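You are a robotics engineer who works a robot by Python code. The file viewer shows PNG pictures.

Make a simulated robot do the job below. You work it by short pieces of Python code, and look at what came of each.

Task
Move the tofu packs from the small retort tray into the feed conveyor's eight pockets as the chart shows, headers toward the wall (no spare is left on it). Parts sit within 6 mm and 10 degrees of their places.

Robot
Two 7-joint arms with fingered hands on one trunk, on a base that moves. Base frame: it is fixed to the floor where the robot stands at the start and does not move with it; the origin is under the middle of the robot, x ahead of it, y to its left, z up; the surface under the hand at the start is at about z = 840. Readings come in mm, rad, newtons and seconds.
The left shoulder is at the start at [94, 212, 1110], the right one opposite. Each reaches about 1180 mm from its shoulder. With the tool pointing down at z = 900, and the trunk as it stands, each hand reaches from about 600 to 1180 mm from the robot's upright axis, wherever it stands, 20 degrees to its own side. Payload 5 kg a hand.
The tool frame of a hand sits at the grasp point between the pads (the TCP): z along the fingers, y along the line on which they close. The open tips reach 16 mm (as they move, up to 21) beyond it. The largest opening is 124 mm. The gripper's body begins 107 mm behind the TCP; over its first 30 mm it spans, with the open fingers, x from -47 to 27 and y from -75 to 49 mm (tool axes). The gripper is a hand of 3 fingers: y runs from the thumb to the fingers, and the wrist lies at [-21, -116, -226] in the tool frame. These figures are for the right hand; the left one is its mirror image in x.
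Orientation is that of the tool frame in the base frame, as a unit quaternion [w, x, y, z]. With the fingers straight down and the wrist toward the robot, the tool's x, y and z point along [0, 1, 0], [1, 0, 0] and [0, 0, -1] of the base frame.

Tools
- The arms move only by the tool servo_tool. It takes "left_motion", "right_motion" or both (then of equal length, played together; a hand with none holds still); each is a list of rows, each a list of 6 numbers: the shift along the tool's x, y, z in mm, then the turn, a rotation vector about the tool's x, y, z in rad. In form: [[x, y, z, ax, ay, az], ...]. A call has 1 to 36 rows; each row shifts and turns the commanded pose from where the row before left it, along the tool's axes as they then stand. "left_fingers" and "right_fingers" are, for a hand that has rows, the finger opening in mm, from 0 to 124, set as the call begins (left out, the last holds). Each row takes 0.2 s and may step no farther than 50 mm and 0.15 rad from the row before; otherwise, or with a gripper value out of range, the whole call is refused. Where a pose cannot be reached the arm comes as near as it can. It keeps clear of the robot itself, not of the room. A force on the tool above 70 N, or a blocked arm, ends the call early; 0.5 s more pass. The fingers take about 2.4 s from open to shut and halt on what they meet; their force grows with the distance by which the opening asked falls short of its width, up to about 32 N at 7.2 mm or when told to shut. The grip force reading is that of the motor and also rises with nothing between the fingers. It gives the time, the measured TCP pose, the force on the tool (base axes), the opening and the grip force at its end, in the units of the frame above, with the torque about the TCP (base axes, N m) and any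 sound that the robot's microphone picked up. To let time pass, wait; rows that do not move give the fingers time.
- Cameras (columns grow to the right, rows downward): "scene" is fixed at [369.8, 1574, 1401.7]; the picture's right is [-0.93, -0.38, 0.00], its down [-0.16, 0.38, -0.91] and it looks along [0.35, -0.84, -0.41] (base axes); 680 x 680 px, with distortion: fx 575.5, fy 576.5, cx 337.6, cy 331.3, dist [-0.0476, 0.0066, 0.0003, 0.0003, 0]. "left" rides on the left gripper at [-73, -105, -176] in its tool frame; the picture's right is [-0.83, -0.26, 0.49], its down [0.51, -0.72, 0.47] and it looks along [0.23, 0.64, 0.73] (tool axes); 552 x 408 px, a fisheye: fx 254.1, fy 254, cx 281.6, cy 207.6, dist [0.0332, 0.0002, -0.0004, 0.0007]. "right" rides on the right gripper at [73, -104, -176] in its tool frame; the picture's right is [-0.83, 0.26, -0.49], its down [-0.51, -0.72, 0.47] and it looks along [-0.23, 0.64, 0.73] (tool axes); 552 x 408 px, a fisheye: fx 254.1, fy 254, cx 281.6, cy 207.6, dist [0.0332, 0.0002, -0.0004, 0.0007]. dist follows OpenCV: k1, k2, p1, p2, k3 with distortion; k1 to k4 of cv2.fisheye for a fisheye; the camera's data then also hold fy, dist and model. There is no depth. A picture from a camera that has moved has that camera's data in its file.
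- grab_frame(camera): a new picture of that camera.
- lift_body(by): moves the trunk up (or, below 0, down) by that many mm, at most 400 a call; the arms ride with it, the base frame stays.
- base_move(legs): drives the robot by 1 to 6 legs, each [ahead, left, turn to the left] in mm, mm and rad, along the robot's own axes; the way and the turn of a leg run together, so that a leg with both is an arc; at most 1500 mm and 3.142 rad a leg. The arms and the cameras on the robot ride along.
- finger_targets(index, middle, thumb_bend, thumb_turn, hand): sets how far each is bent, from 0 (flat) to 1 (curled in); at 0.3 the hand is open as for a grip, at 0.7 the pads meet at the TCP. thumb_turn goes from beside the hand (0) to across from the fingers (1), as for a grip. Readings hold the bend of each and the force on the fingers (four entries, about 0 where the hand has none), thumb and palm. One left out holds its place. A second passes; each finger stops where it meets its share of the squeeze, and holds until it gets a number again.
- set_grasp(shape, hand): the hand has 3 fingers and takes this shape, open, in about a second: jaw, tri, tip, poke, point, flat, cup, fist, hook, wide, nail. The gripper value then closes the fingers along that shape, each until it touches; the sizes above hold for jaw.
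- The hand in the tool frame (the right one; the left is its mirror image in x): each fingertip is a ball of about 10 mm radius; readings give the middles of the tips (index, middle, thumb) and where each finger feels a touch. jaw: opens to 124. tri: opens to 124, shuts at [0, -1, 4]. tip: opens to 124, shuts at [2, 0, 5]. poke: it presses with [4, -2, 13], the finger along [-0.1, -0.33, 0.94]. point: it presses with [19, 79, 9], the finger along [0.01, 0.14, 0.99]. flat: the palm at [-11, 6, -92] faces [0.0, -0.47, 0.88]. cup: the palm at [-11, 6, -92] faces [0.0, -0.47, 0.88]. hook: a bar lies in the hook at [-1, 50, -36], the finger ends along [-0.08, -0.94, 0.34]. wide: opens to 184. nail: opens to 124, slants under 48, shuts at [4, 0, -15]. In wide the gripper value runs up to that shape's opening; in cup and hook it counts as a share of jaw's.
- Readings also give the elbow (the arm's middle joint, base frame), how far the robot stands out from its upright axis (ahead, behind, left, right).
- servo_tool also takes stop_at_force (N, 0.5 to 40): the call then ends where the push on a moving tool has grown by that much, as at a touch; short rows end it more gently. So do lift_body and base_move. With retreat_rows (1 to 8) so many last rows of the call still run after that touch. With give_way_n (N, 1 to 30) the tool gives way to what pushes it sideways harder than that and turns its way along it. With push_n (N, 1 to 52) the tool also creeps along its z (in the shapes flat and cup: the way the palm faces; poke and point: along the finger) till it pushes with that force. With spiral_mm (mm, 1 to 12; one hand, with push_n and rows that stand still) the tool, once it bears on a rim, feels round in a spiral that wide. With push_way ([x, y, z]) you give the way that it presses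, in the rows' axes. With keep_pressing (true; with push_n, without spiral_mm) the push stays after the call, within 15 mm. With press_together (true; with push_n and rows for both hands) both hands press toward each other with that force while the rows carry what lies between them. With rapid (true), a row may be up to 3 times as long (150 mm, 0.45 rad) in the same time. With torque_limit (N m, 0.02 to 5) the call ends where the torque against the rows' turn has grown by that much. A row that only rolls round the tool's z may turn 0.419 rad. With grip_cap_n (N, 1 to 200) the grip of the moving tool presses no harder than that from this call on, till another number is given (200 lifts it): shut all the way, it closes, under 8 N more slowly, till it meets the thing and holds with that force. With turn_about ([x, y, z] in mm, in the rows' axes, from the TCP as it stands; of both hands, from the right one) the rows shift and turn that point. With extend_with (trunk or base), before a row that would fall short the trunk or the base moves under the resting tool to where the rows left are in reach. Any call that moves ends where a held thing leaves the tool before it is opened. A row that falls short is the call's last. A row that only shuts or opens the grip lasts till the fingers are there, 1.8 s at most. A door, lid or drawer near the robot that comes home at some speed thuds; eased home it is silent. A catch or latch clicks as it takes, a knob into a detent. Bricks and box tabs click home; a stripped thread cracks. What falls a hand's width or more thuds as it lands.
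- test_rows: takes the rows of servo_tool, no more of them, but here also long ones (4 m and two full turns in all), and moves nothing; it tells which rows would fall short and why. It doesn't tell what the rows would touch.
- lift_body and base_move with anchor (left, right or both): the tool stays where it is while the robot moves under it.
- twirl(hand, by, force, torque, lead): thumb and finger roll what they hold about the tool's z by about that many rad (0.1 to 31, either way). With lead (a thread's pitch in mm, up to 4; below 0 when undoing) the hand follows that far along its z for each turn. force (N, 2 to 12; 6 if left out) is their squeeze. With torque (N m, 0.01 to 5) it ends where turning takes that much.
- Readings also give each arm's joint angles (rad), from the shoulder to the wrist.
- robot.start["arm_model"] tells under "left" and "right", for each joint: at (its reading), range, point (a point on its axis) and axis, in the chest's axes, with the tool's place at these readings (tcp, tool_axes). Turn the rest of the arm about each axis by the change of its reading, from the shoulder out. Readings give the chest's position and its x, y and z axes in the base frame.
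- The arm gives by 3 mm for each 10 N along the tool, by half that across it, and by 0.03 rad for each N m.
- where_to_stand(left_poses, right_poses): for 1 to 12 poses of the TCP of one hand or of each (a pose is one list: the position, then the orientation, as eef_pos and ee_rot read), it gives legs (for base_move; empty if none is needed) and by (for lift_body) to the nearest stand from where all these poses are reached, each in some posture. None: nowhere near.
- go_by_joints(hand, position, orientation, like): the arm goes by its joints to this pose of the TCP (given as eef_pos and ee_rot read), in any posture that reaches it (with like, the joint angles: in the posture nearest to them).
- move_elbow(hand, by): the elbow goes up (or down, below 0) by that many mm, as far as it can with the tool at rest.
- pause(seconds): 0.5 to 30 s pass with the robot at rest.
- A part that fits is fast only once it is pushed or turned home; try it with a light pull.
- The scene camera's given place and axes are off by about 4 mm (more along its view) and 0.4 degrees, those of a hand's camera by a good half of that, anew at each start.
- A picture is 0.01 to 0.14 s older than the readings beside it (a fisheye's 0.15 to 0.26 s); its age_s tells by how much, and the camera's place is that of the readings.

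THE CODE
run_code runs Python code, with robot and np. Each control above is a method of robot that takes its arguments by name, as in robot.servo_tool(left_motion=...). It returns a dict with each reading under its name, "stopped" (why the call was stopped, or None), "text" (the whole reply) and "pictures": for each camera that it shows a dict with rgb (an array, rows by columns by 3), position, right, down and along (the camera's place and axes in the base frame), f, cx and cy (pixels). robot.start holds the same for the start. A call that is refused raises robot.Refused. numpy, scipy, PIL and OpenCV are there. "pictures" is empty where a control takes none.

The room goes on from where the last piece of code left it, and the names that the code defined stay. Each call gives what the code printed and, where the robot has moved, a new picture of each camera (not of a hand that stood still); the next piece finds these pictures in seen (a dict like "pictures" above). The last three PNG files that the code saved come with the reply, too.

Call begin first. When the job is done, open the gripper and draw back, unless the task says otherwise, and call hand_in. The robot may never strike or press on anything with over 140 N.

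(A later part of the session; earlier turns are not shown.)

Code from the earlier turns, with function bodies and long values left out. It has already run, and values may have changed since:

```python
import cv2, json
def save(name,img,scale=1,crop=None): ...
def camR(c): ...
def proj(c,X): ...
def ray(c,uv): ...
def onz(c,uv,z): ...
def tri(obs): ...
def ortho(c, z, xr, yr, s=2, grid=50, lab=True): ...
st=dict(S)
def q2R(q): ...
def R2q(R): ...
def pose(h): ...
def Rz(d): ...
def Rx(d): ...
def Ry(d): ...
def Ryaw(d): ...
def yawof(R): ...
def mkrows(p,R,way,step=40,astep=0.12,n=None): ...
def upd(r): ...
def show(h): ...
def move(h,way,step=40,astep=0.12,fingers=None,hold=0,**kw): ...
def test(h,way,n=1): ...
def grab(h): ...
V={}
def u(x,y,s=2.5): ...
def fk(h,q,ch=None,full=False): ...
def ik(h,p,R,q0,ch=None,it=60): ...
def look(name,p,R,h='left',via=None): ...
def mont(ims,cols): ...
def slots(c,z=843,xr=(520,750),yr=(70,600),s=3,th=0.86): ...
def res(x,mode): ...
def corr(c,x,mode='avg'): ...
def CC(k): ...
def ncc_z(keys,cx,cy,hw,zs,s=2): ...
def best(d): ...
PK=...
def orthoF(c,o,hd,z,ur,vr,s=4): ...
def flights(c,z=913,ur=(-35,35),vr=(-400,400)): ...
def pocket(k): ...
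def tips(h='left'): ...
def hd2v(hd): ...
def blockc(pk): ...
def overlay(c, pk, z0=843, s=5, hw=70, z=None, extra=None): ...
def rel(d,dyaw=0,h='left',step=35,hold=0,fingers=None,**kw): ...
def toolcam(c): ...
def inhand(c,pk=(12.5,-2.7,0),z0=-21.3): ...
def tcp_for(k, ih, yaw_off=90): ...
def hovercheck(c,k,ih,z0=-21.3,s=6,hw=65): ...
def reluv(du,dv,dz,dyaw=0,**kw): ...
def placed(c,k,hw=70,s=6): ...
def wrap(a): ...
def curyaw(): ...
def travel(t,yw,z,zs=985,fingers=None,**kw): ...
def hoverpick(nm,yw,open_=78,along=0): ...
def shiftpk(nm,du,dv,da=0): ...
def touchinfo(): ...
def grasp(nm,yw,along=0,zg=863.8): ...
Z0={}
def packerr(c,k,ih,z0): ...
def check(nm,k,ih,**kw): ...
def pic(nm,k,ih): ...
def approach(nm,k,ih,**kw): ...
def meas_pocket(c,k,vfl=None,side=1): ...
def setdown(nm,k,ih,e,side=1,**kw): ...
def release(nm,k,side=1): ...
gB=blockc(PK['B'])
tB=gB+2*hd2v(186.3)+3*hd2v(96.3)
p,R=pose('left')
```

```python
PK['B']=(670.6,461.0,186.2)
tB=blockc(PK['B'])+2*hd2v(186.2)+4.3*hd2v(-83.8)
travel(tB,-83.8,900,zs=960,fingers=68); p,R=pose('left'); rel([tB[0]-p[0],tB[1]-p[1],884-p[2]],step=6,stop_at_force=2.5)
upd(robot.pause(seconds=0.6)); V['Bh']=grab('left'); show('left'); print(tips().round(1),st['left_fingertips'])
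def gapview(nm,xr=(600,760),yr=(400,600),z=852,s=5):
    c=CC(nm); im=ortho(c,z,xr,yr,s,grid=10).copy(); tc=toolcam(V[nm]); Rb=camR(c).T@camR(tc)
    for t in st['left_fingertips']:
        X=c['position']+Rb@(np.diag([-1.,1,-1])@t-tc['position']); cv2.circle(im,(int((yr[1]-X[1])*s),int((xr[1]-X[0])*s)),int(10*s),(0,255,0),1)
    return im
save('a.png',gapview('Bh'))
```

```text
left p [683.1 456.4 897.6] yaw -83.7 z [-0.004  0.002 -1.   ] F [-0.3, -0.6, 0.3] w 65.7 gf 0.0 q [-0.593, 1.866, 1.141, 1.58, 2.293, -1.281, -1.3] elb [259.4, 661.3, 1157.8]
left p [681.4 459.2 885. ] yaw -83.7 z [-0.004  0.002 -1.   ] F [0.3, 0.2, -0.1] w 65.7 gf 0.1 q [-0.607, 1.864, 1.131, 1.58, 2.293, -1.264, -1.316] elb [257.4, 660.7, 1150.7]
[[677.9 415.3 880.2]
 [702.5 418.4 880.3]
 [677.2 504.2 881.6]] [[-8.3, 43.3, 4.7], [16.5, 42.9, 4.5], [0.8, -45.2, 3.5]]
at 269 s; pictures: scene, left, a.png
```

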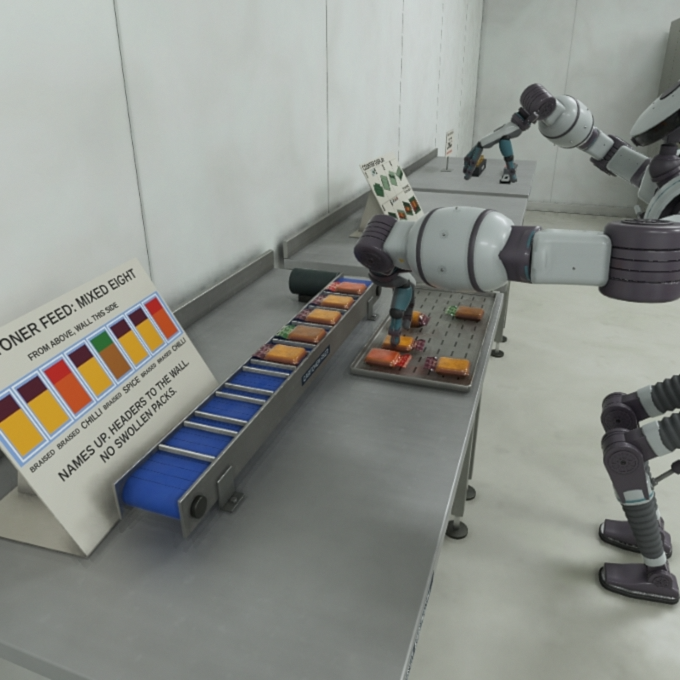

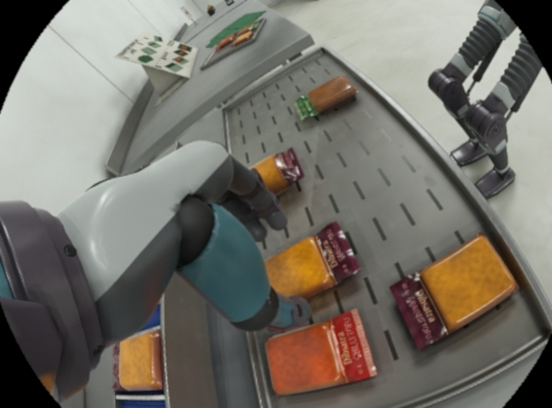

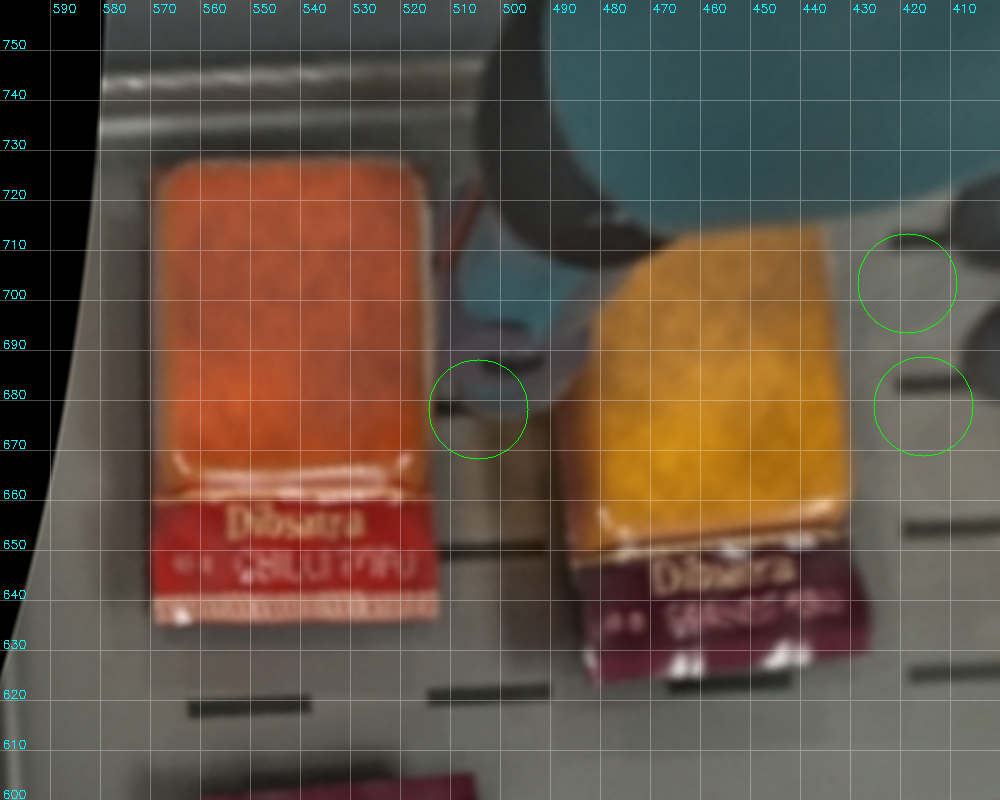

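```python
def closelift(nm):
    st.pop('left_touch',None)
    upd(robot.servo_tool(left_motion=[[0.]*6]*8,left_fingers=0,grip_cap_n=6)); show('left'); touchinfo()
    V[nm+'g']=grab('left'); Z0[nm]=842.5-pose('left')[0][2]
    if not 40<st['left_grip_width']<56: return False
    rel([0,0,20],step=7); rel([0,0,50],step=25); upd(robot.pause(seconds=0.6)); V[nm+'l']=grab('left'); touchinfo(); return True
rel([0,-3.2,0],hold=2); show('left')
r=rel([0,0,864.3-pose('left')[0][2]],step=1.6,stop_at_force=2.5); show('left'); touchinfo()
if not r['stopped']:
    print(closelift('B'),Z0['B'])
    save('a.png',mont([inhand(V['Bg'],(10.5,-4,0),Z0['B']),inhand(V['Bl'],(10.5,-4,0),Z0['B'])],2))
```

```text
left p [681.1 455.2 883.3] yaw -83.7 z [-0.004  0.002 -1.   ] F [0.7, -0.1, -0.7] w 65.7 gf 0.1 q [-0.606, 1.864, 1.129, 1.588, 2.292, -1.258, -1.309] elb [257.4, 660.7, 1150.7]
left p [681.6 455.3 866. ] yaw -83.7 z [-0.004  0.002 -1.   ] F [-0.3, -0.8, -0.2] w 65.7 gf 0.0 q [-0.654, 1.864, 1.154, 1.587, 2.283, -1.239, -1.323] elb [259.3, 659.3, 1148.7]
w 65.7 ff [0.0, 0.1, 0.1, 0.0, 0.0, 0.0] tips [[-8.3, 43.3, 4.7], [16.5, 42.9, 4.5], [0.8, -45.2, 3.5]] touch [None, None, [-5.7, -21.1, 15.8]]
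left p [681.5 455.3 866. ] yaw -83.7 z [-0.004  0.002 -1.   ] F [0.6, 0.2, 0.6] w 49.4 gf 6.1 q [-0.654, 1.862, 1.154, 1.587, 2.283, -1.237, -1.323] elb [260.6, 659.7, 1143.6]
w 49.4 ff [3.4, 2.1, 0.0, 0.0, 5.3, 0.0] tips [[-8.0, 32.7, 5.0], [16.2, 33.5, 5.6], [0.3, -36.4, 3.3]] touch [[-7.4, 26.1, 5.1], [15.5, 25.4, 5.3], [0.0, -26.8, 3.1]]
w 49.7 ff [3.4, 1.9, 0.1, 0.1, 5.3, 0.0] tips [[-8.0, 32.7, 5.0], [16.2, 33.5, 5.6], [0.3, -36.4, 3.3]] touch [[-7.9, 26.4, 5.7], [16.1, 24.7, 5.1], [-0.8, -26.9, 3.1]]
True -23.5
at 278 s; pictures: scene, left, a.png
```

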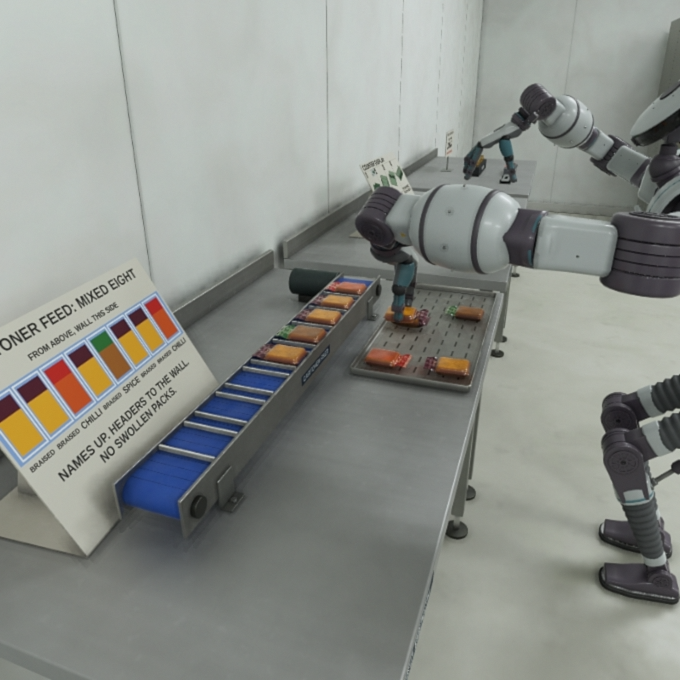

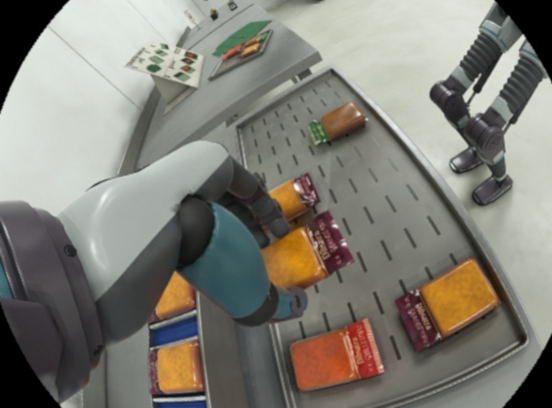

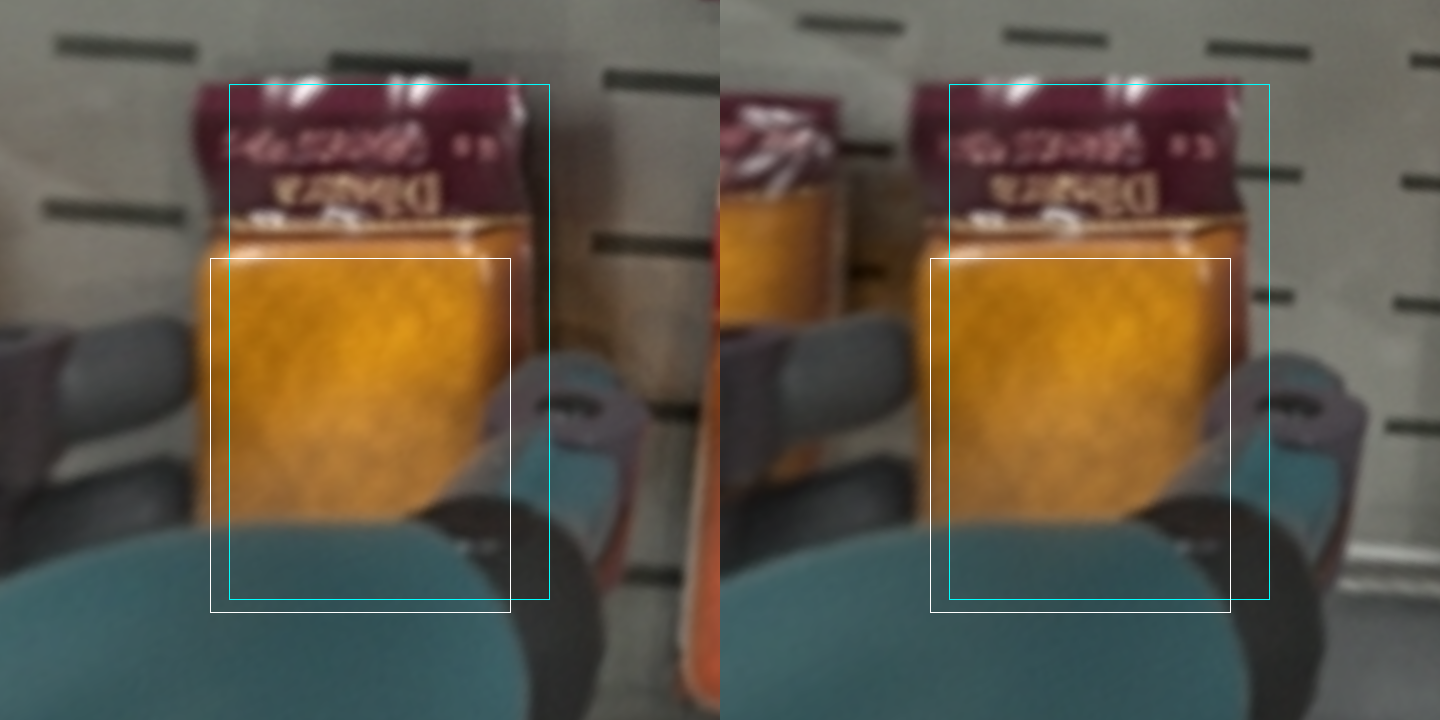

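```python
ih=(11.0,-0.6,0.7)
travel((700,480),-45,1000,zs=1000)
r=upd(robot.base_move(legs=[[0,180,0]])); print(st['robot x, y, heading'],st['chest position']); upd(robot.pause(seconds=1)); show('left'); touchinfo()
V['M1']=grab('left'); print([tuple(x[0][:2].round(1).tolist()) for x in slots(CC('M1'),z=842.5,th=0.8)])
print([tuple(x[0][:2].round(1).tolist()) for x in slots(CC('B2'),z=842.5,th=0.8)])
save('a.png',ortho(CC('M1'),852,(490,760),(280,620),3,grid=10))
```

```text
left p [ 700.5  479.9 1001.9] yaw -45.3 z [ 0.005 -0.002 -1.   ] F [-0.2, -0.1, -0.7] w 49.7 gf 5.7 q [-0.396, 1.759, 1.168, 1.702, 2.007, -1.133, -0.538] elb [205.6, 677.4, 1165.5]
[-0.3, 178.8, 0.003] [77.9, 180.4, 1121.0]
left p [ 698.3  661.  1002.2] yaw -45.3 z [ 0.005 -0.002 -1.   ] F [-0.7, -0.1, 0.3] w 49.7 gf 6.5 q [-0.396, 1.758, 1.168, 1.702, 2.007, -1.134, -0.538] elb [203.1, 857.1, 1161.4]
w 49.7 ff [3.4, 1.8, 0.0, 0.1, 5.3, 0.0] tips [[-8.0, 32.7, 5.0], [16.2, 33.5, 5.6], [0.3, -36.4, 3.3]] touch [[-8.5, 26.2, 5.4], [16.5, 24.4, 4.5], [0.0, -26.5, 3.6]]
[(731.6, 106.3), (729.1, 156.7), (726.8, 205.3), (724.5, 255.2), (717.7, 404.6), (715.4, 454.1), (701.4, 105.7), (699.0, 155.9), (697.1, 204.1), (694.6, 254.4), (687.7, 403.1), (685.4, 453.1), (671.6, 105.3), (669.3, 153.7), (667.1, 202.8), (664.6, 253.2), (657.5, 402.6), (655.4, 451.6), (641.9, 103.2), (639.5, 153.0), (636.8, 202.5), (634.4, 251.4), (632.4, 302.1), (629.9, 351.5), (627.8, 400.8), (625.4, 450.7), (623.1, 500.7), (620.8, 550.6), (611.8, 102.9), (609.6, 152.8), (602.4, 301.5), (600.2, 350.3), (597.8, 400.2), (595.4, 449.7), (582.0, 100.8), (579.9, 150.9), (572.8, 299.8), (570.3, 348.2), (567.9, 398.9), (565.6, 448.0), (552.3, 99.4), (549.9, 149.1), (540.7, 347.0), (538.3, 397.2), (535.8, 447.2)]
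[(731.8, 103.0), (729.2, 154.8), (726.8, 204.6), (724.4, 254.4), (717.1, 405.0), (712.3, 504.8), (701.8, 102.3), (699.2, 153.1), (696.9, 203.0), (694.4, 253.5), (687.1, 403.9), (671.8, 102.2), (669.3, 151.5), (667.0, 201.7), (664.4, 252.5), (657.1, 402.4), (641.8, 100.7), (639.4, 150.7), (637.0, 200.8), (632.2, 301.4), (629.8, 350.9), (627.3, 401.0), (622.4, 501.4), (620.1, 550.4), (609.5, 149.8), (602.3, 300.0), (599.9, 349.8), (597.5, 399.7), (595.0, 449.5), (579.8, 147.5), (572.5, 299.6), (570.0, 348.5), (567.6, 398.4), (565.2, 448.1), (542.6, 298.8), (540.2, 347.3), (537.9, 397.0), (535.5, 446.8)]
at 284 s; pictures: scene, right, left, a.png
```

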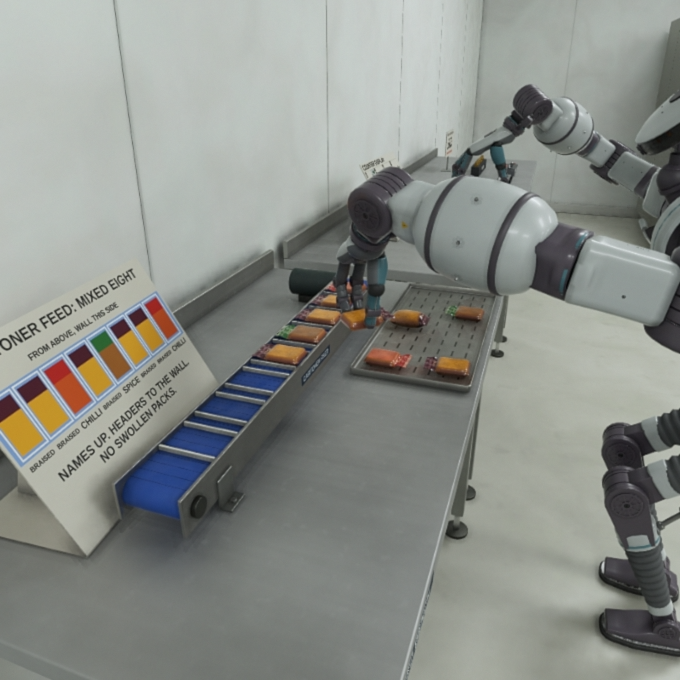

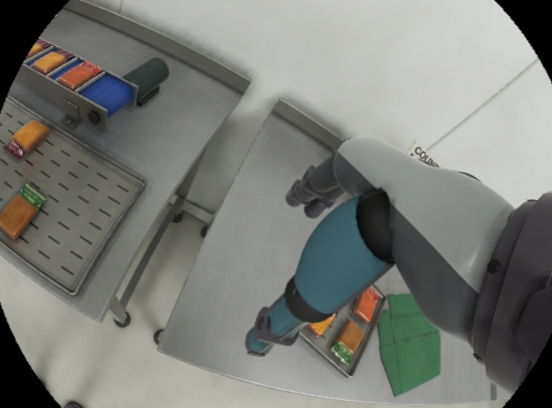

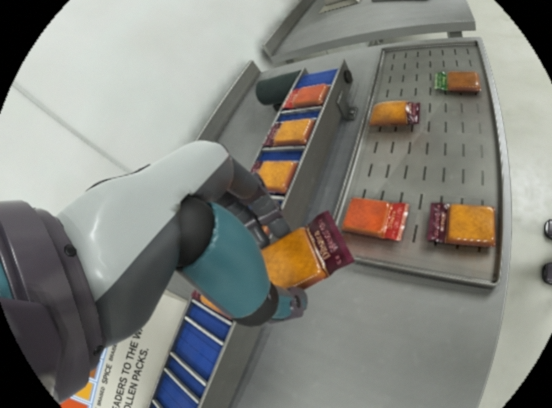

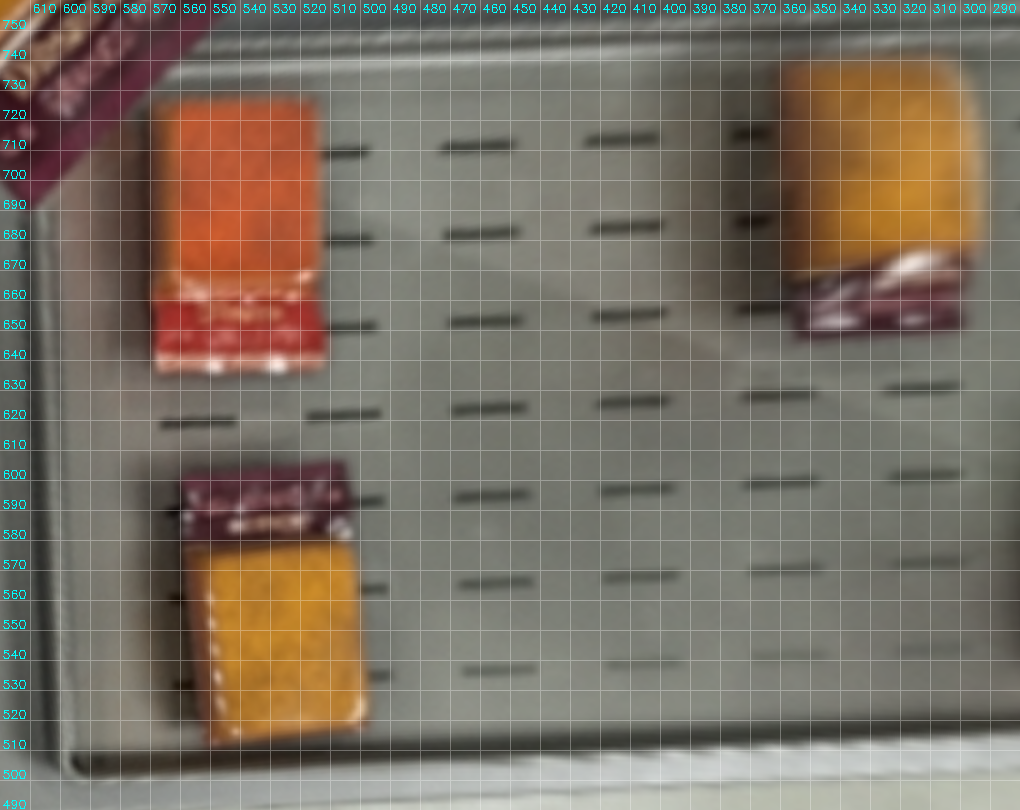

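```python
travel((740,800),45,985); e=approach('B',2,ih)
```

```text
left p [738.2 800.6 985.3] yaw 45.0 z [ 0.001  0.002 -1.   ] F [-0.4, 0.7, -0.5] w 48.7 gf 5.9 q [-0.346, 1.798, 1.061, 1.726, 1.122, -1.37, 1.175] elb [215.5, 853.1, 1173.8]
left p [817.  911.5 956.8] yaw 91.8 z [-0.     0.006 -1.   ] F [0.8, -0.6, -0.7] w 47.8 gf 5.9 q [-0.548, 2.133, 1.028, 1.127, 1.199, -1.557, 1.679] elb [359.1, 781.6, 1205.2]
w 47.8 ff [3.3, 2.2, 0.0, 0.0, 5.5, 0.1] tips [[-8.0, 32.7, 5.0], [15.3, 32.7, 5.1], [0.4, -36.0, 3.6]] touch [[-8.9, 24.2, 4.9], [16.2, 24.9, 5.0], [0.8, -28.1, 3.8]]
B2 pocket [-1.4 -0.9 -0.5] pack [ -0.2   0.1 932.5  -0.2]
B3 pocket [-0.2 -0.2  0.5] pack [ -0.1  -0.6 921.8  -0.2]
pack vs pocket u,v -0.1 -0.6  bottom z 921.8  angle -0.2
err [  0.1  -0.4 921.8  -0.2]
at 295 s; pictures: scene, left, a.png
```

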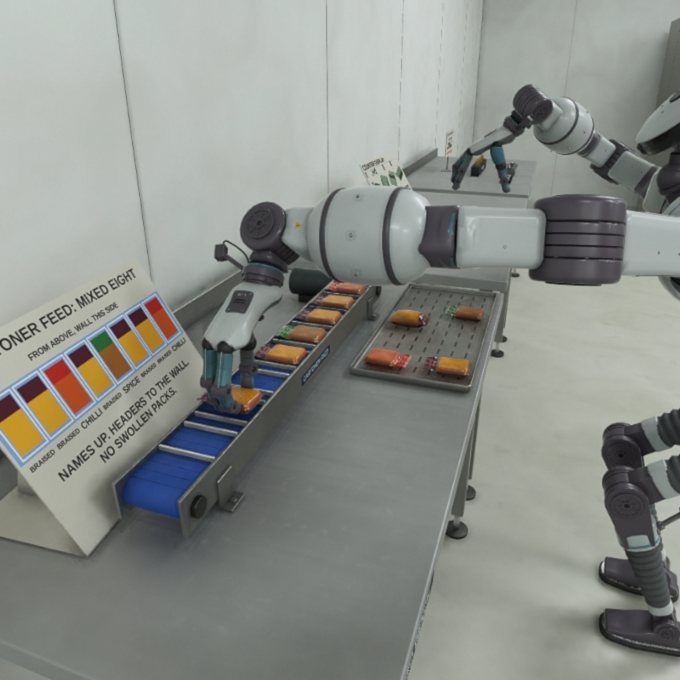

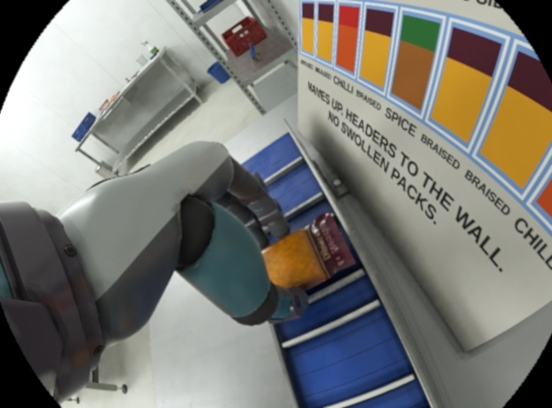

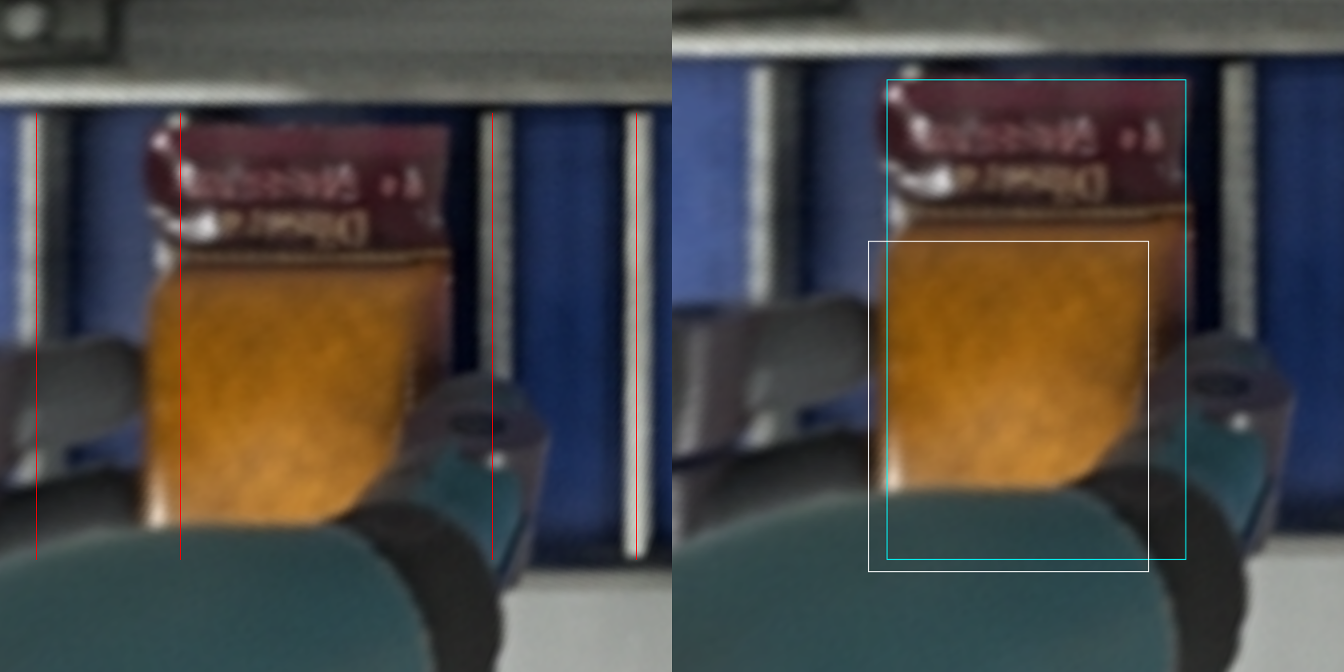

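```python
ih=(11.0,-1.6,0.7); e[1]=-1.5; e[0]=0
if setdown('B',2,ih,e):
    save('b.png',hoverpick('A',-89.7,open_=68,along=2)); print(tips().round(1)); save('c.png',gapview('Ah',yr=(460,640),s=4))
```

```text
STOPPED: stopped in row 11 (left hand): the force on the tool changed by as much as was asked; the commanded pose now lies on the row's line, as far along as the tool got
B4 pocket [ 0.3 -0.4  1. ] pack [ -0.6  -0.1 910.4  -0.2]
left p [816.2 913.1 934.1] yaw 91.8 z [-0.     0.006 -1.   ] F [-0.5, 0.5, 0.1] w 47.6 gf 6.2 q [-0.571, 2.124, 1.016, 1.143, 1.197, -1.532, 1.703] elb [357.9, 783.3, 1201.8]
w 47.6 ff [3.4, 3.2, 0.0, 0.1, 5.5, 0.0] tips [[-8.0, 32.7, 5.0], [15.3, 32.7, 5.1], [0.4, -36.0, 3.6]] touch [[-9.3, 25.1, 4.3], [13.0, 26.8, 8.8], [-0.2, -28.1, 4.4]]
err [ -0.9   0.4 910.4  -0.2]
left p [815.6 912.4 935. ] yaw 91.8 z [-0.     0.006 -1.   ] F [0.0, -0.3, -0.1] w 61.5 gf 0.1 q [-0.569, 2.124, 1.016, 1.141, 1.197, -1.534, 1.703] elb [358.5, 782.6, 1197.3]
left p [760.  980.7 973.8] yaw 91.9 z [ 0.002  0.006 -1.   ] F [-1.0, 0.6, 0.3] w 61.6 gf 0.0 q [-0.452, 2.009, 0.981, 1.162, 1.159, -1.543, 1.583] elb [304.1, 810.0, 1205.7]
left p [692.3 538.5 905.1] yaw -89.4 z [ 0.  0. -1.] F [-0.6, -0.4, -0.7] w 67.2 gf 0.1 q [-0.578, 1.979, 1.127, 1.665, 2.32, -1.208, -1.246] elb [303.0, 818.2, 1173.3]
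[[683.9 496.  900.7]
 [709.3 495.3 900. ]
 [692.4 583.6 900.7]]
at 315 s; pictures: scene, left, a.png, b.png, c.png
```

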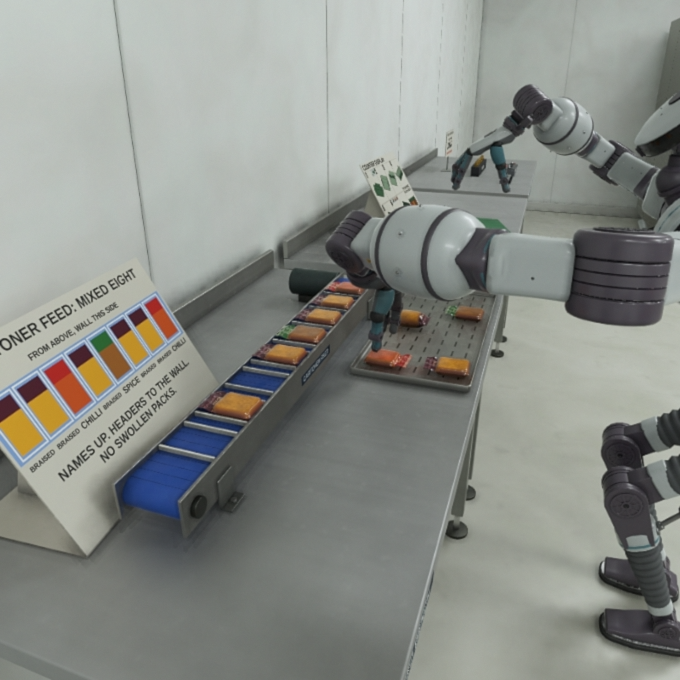

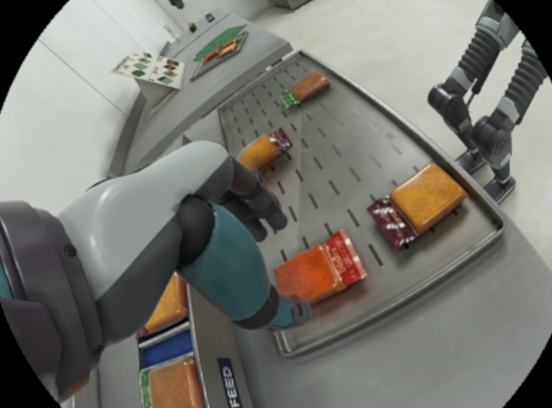

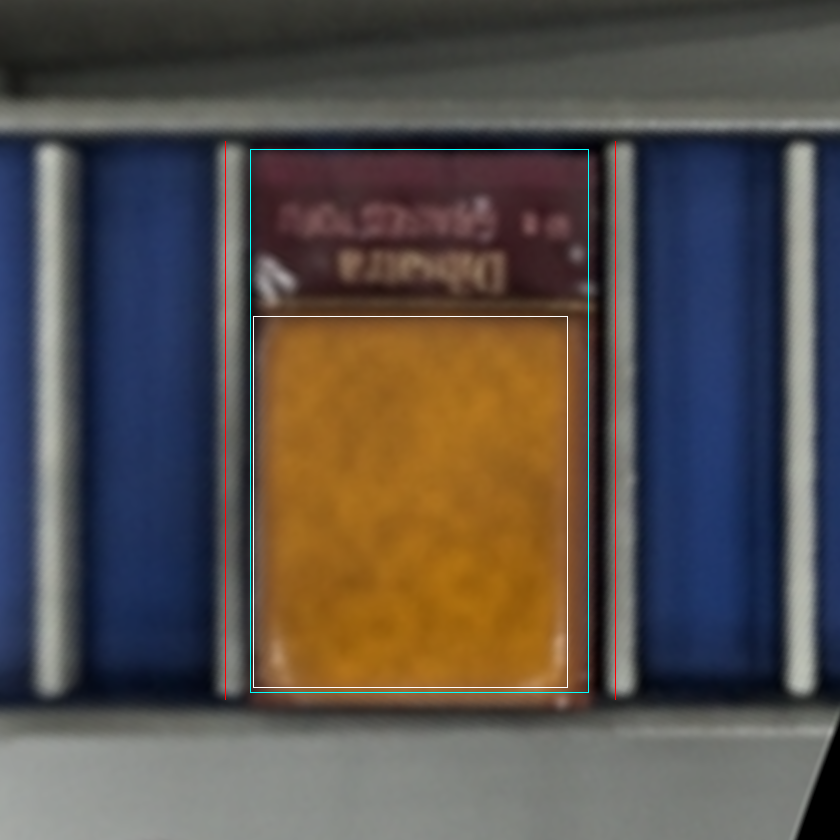

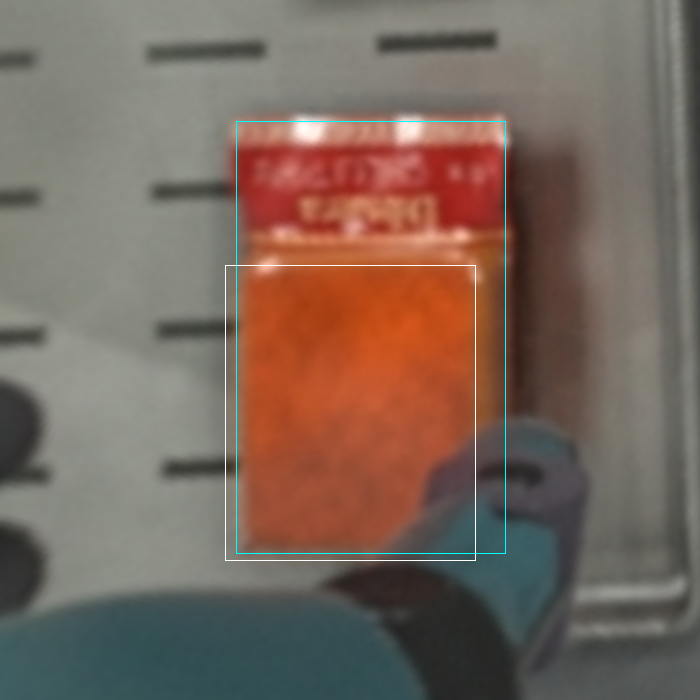

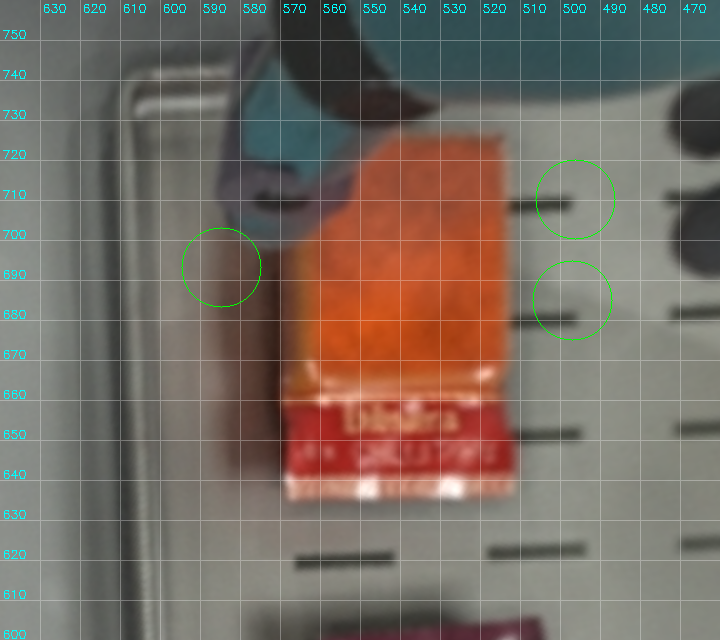

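```python
shiftpk('A',0.5,-1)
print(grasp('A',-89.7,along=2,zg=864.3),Z0['A'])
save('a.png',mont([inhand(V['Ag'],(10.5,-2,0),Z0['A']),inhand(V['Al'],(10.5,-2,0),Z0['A'])],2))
```

```text
left p [691.3 541.4 864.7] yaw -89.9 z [ 0.002  0.    -1.   ] F [0.3, -0.4, 0.3] w 67.2 gf 0.0 q [-0.623, 1.977, 1.103, 1.663, 2.314, -1.162, -1.297] elb [305.1, 818.2, 1163.9]
left p [691.3 541.4 864.6] yaw -89.9 z [ 0.002  0.    -1.   ] F [-1.0, -0.3, -0.5] w 47.6 gf 6.2 q [-0.623, 1.977, 1.103, 1.665, 2.314, -1.161, -1.299] elb [305.1, 818.2, 1163.9]
w 47.6 ff [3.5, 2.6, 0.0, 0.1, 6.1, 0.1] tips [[-9.6, 33.4, 5.3], [16.2, 32.0, 5.1], [0.3, -37.2, 4.0]] touch [[-9.1, 24.4, 5.0], [16.5, 24.0, 5.0], [0.0, -28.0, 4.5]]
w 47.6 ff [3.5, 2.5, 0.0, 0.1, 6.1, 0.0] tips [[-9.6, 33.4, 5.3], [16.2, 32.0, 5.1], [0.3, -37.2, 4.0]] touch [[-9.3, 25.4, 5.3], [16.0, 24.5, 4.7], [-0.4, -28.7, 3.5]]
True -22.100000000000023
at 322 s; pictures: scene, left, a.png
```

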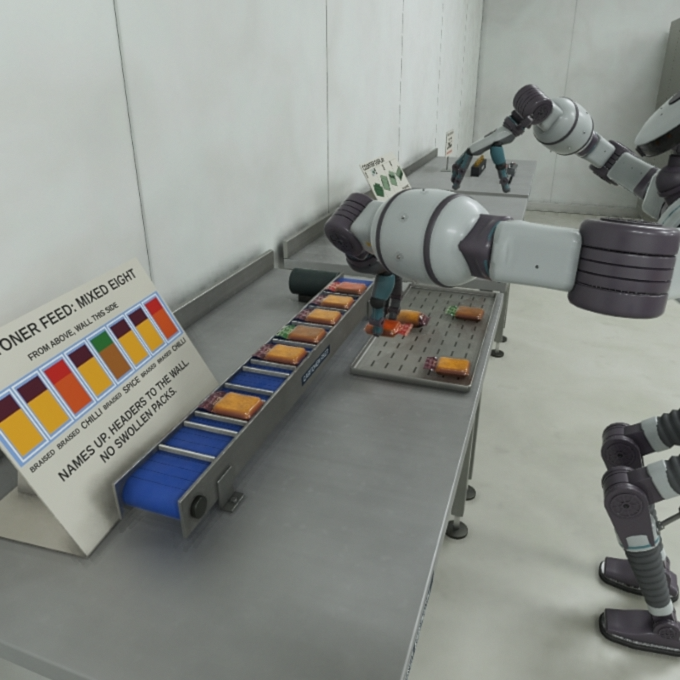

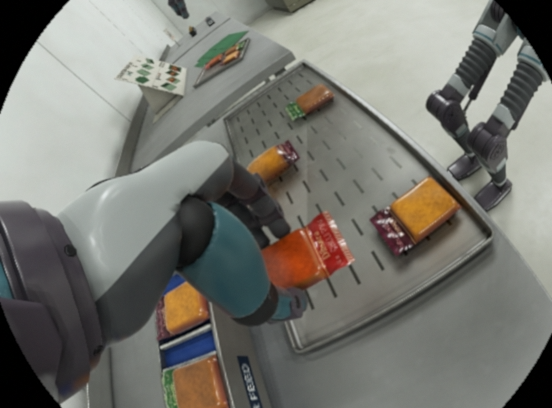

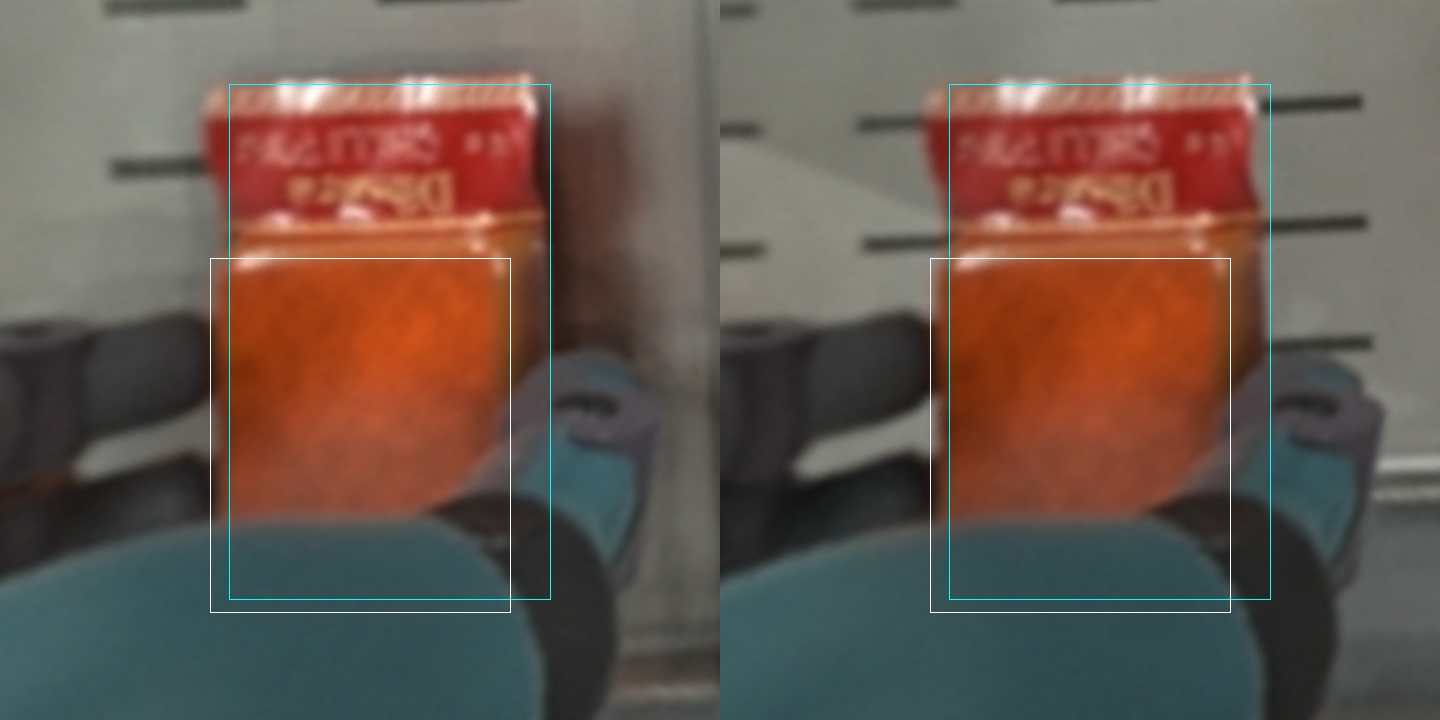

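```python
ih=(10.8,-1.8,1.8); e=approach('A',3,ih)
```

```text
left p [822.1 818.5 955.4] yaw 90.8 z [ 0.002  0.004 -1.   ] F [-0.3, -0.5, -1.0] w 47.7 gf 5.9 q [-0.426, 2.199, 0.864, 1.299, 1.307, -1.58, 1.85] elb [366.6, 761.3, 1238.9]
w 47.7 ff [4.0, 2.5, 0.0, 0.0, 6.4, 0.1] tips [[-8.4, 31.2, 4.9], [16.2, 32.0, 5.1], [0.3, -37.2, 4.0]] touch [[-8.6, 24.8, 5.0], [16.5, 23.8, 5.5], [-0.1, -28.4, 4.1]]
A2 pocket [-0.5 -0.3  0.5] pack [ -0.1   0.5 933.9  -0.1]
A3 pocket [-0.7  0.7  0.2] pack [  0.7  -0.2 921.1  -0.1]
pack vs pocket u,v 0.7 -0.2  bottom z 921.1  angle -0.1
err [  1.4  -0.9 921.1  -0.1]
at 334 s; pictures: scene, left, a.png
```

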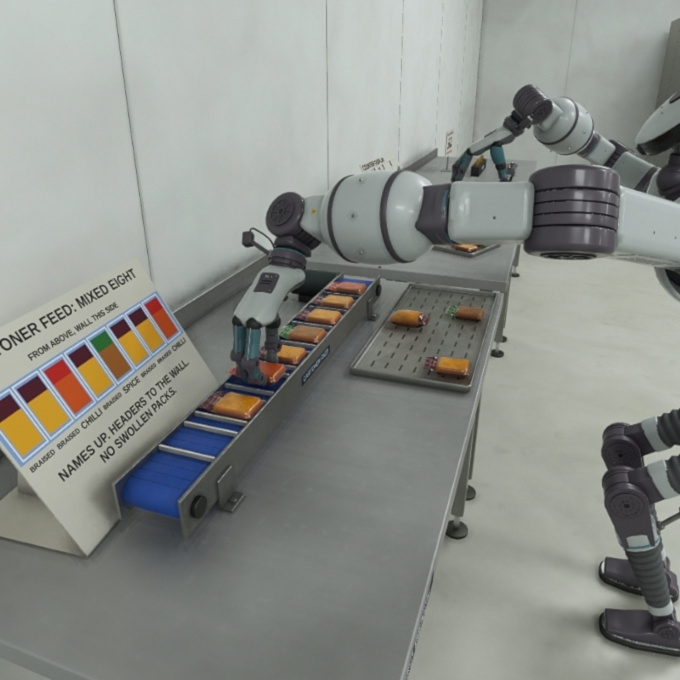

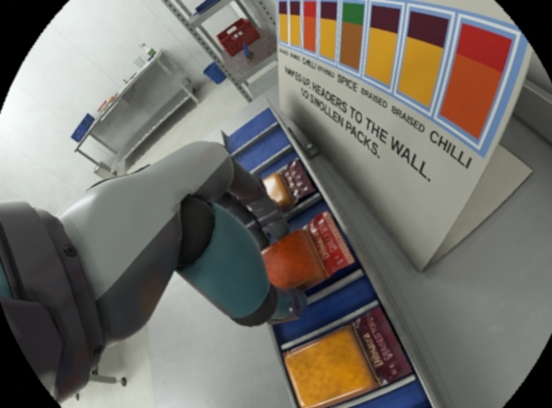

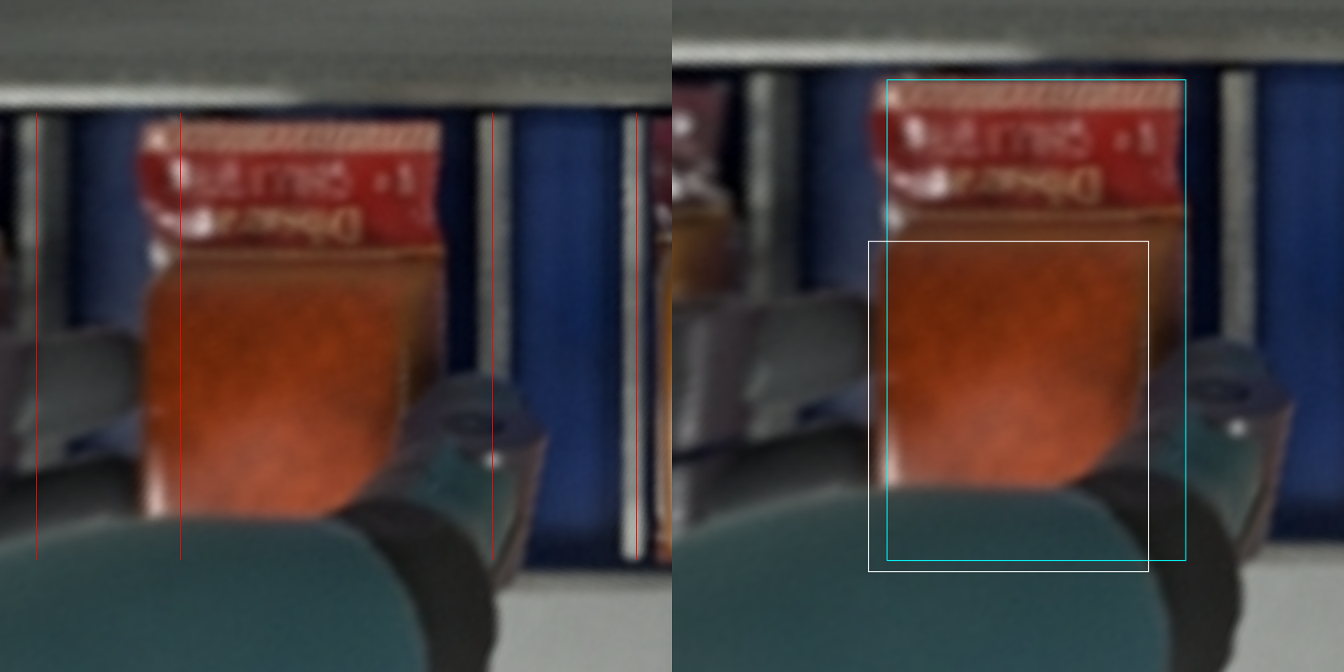

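```python
e[0]=0.5; e[1]=-0.9
if setdown('A',3,ih,e):
    gC=blockc(PK['C'])+2*hd2v(5.5); print(gC)
    test('left',[((gC[0],gC[1],985),Ryaw(95.5)),((gC[0],gC[1],864),Ryaw(95.5)),((gC[0],gC[1],985),Ryaw(95.5)),((813,1007,985),Ryaw(92.7)),((813,1007,934),Ryaw(92.7))],n=5)
    for p_,y_ in [((gC[0],gC[1],864),95.5),((813,1007,934),92.7),((813,1007,985),92.7)]: print(ik('left',p_,Ryaw(y_),st['left_joint angles'])[:3])
```

```text
STOPPED: stopped in row 10 (left hand): the force on the tool changed by as much as was asked; the commanded pose now lies on the row's line, as far along as the tool got
A4 pocket [-0.5 -0.2  0. ] pack [ -0.6  -0.2 911.9  -0.1]
left p [820.8 817.5 933.9] yaw 90.8 z [ 0.002  0.004 -1.   ] F [-0.2, 0.8, 0.6] w 47.7 gf 6.4 q [-0.469, 2.189, 0.883, 1.309, 1.286, -1.566, 1.873] elb [366.9, 769.0, 1229.7]
w 47.7 ff [3.7, 4.0, 0.0, 0.0, 6.8, 0.1] tips [[-8.4, 31.2, 4.9], [16.2, 32.0, 5.1], [0.8, -37.2, 3.1]] touch [[-8.5, 25.2, 4.9], [15.1, 24.8, 7.0], [1.3, -28.4, 4.5]]
err [ -0.    0.  911.9  -0.1]
left p [821.9 818.3 936. ] yaw 90.8 z [ 0.002  0.004 -1.   ] F [-0.6, 0.6, 0.5] w 64.0 gf 0.2 q [-0.468, 2.189, 0.883, 1.309, 1.288, -1.566, 1.871] elb [367.1, 766.6, 1228.4]
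left p [765.6 888.4 975.5] yaw 90.8 z [ 0.002  0.004 -1.   ] F [0.7, 1.1, 0.0] w 64.1 gf 0.0 q [-0.332, 2.053, 0.84, 1.36, 1.236, -1.595, 1.759] elb [307.9, 802.1, 1229.8]
[548.54833992 527.0936196 ]
every row is in reach
left fingertips at the last pose, as now bent (base frame): [[821.0, 1048.0, 928.0], [797.0, 1048.0, 928.0], [816.0, 964.0, 929.0]]
(array([-0.15682472,  2.31861929,  0.5535484 ,  2.29153635,  1.5619364 ,
       -1.5948649 ,  2.86129845]), np.float64(2.0095782646430397e-13), np.float64(0.14067154830821638))
(array([-0.49085678,  2.21614906,  0.68588372,  0.87360312,  1.45188134,
       -1.31667947,  1.53646391]), np.float64(2.7667822062347767e-13), np.float64(0.3494809394586036))
(array([-0.43993725,  2.22720753,  0.70621481,  0.84506768,  1.44559817,
       -1.37526724,  1.48248328]), np.float64(7.728836441841674e-13), np.float64(0.3384224659405546))
at 343 s; pictures: scene, left, a.png
```

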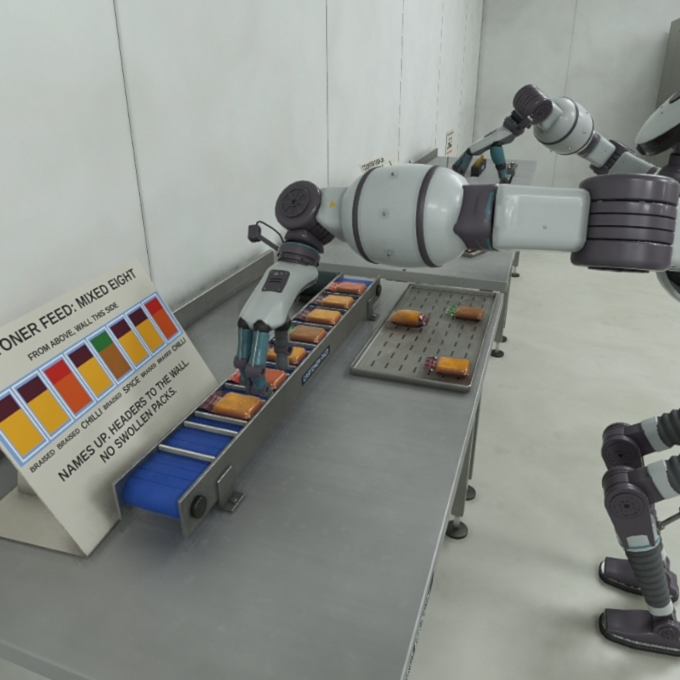

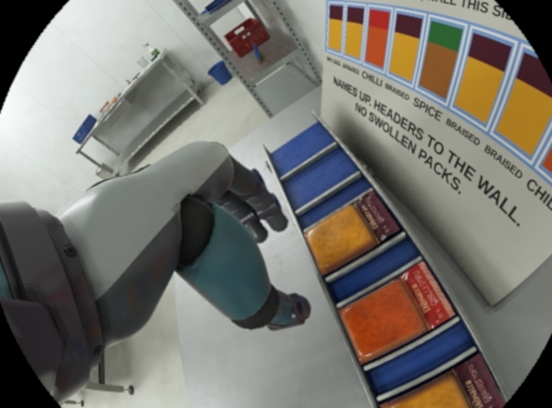

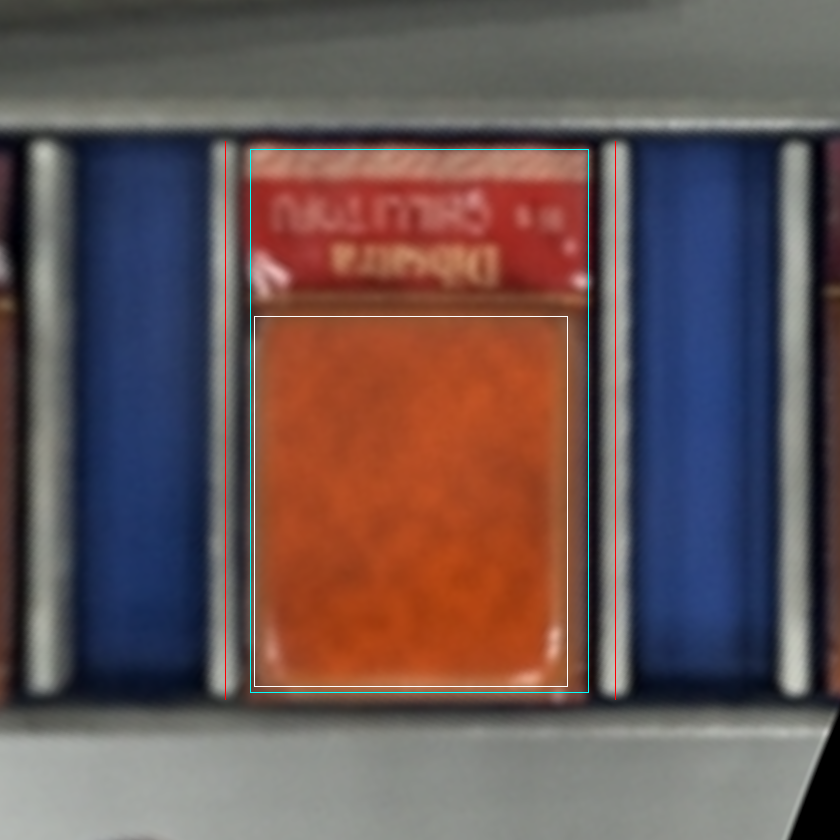

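```python
save('a.png',hoverpick('C',95.5,open_=70,along=3)); print(tips().round(1)); save('b.png',gapview('Ch',xr=(480,640),yr=(450,630),s=4))
```

```text
left p [548.7 527.7 902. ] yaw 95.4 z [-0.006 -0.006 -1.   ] F [0.4, -0.1, -0.4] w 69.0 gf 0.1 q [-0.08, 2.297, 0.569, 2.293, 1.62, -1.642, 2.803] elb [328.7, 738.4, 1345.5]
[[553.4 572.2 895.9]
 [529.7 571.8 897.2]
 [553.2 482.7 898. ]]
at 349 s; pictures: scene, left, a.png, b.png
```

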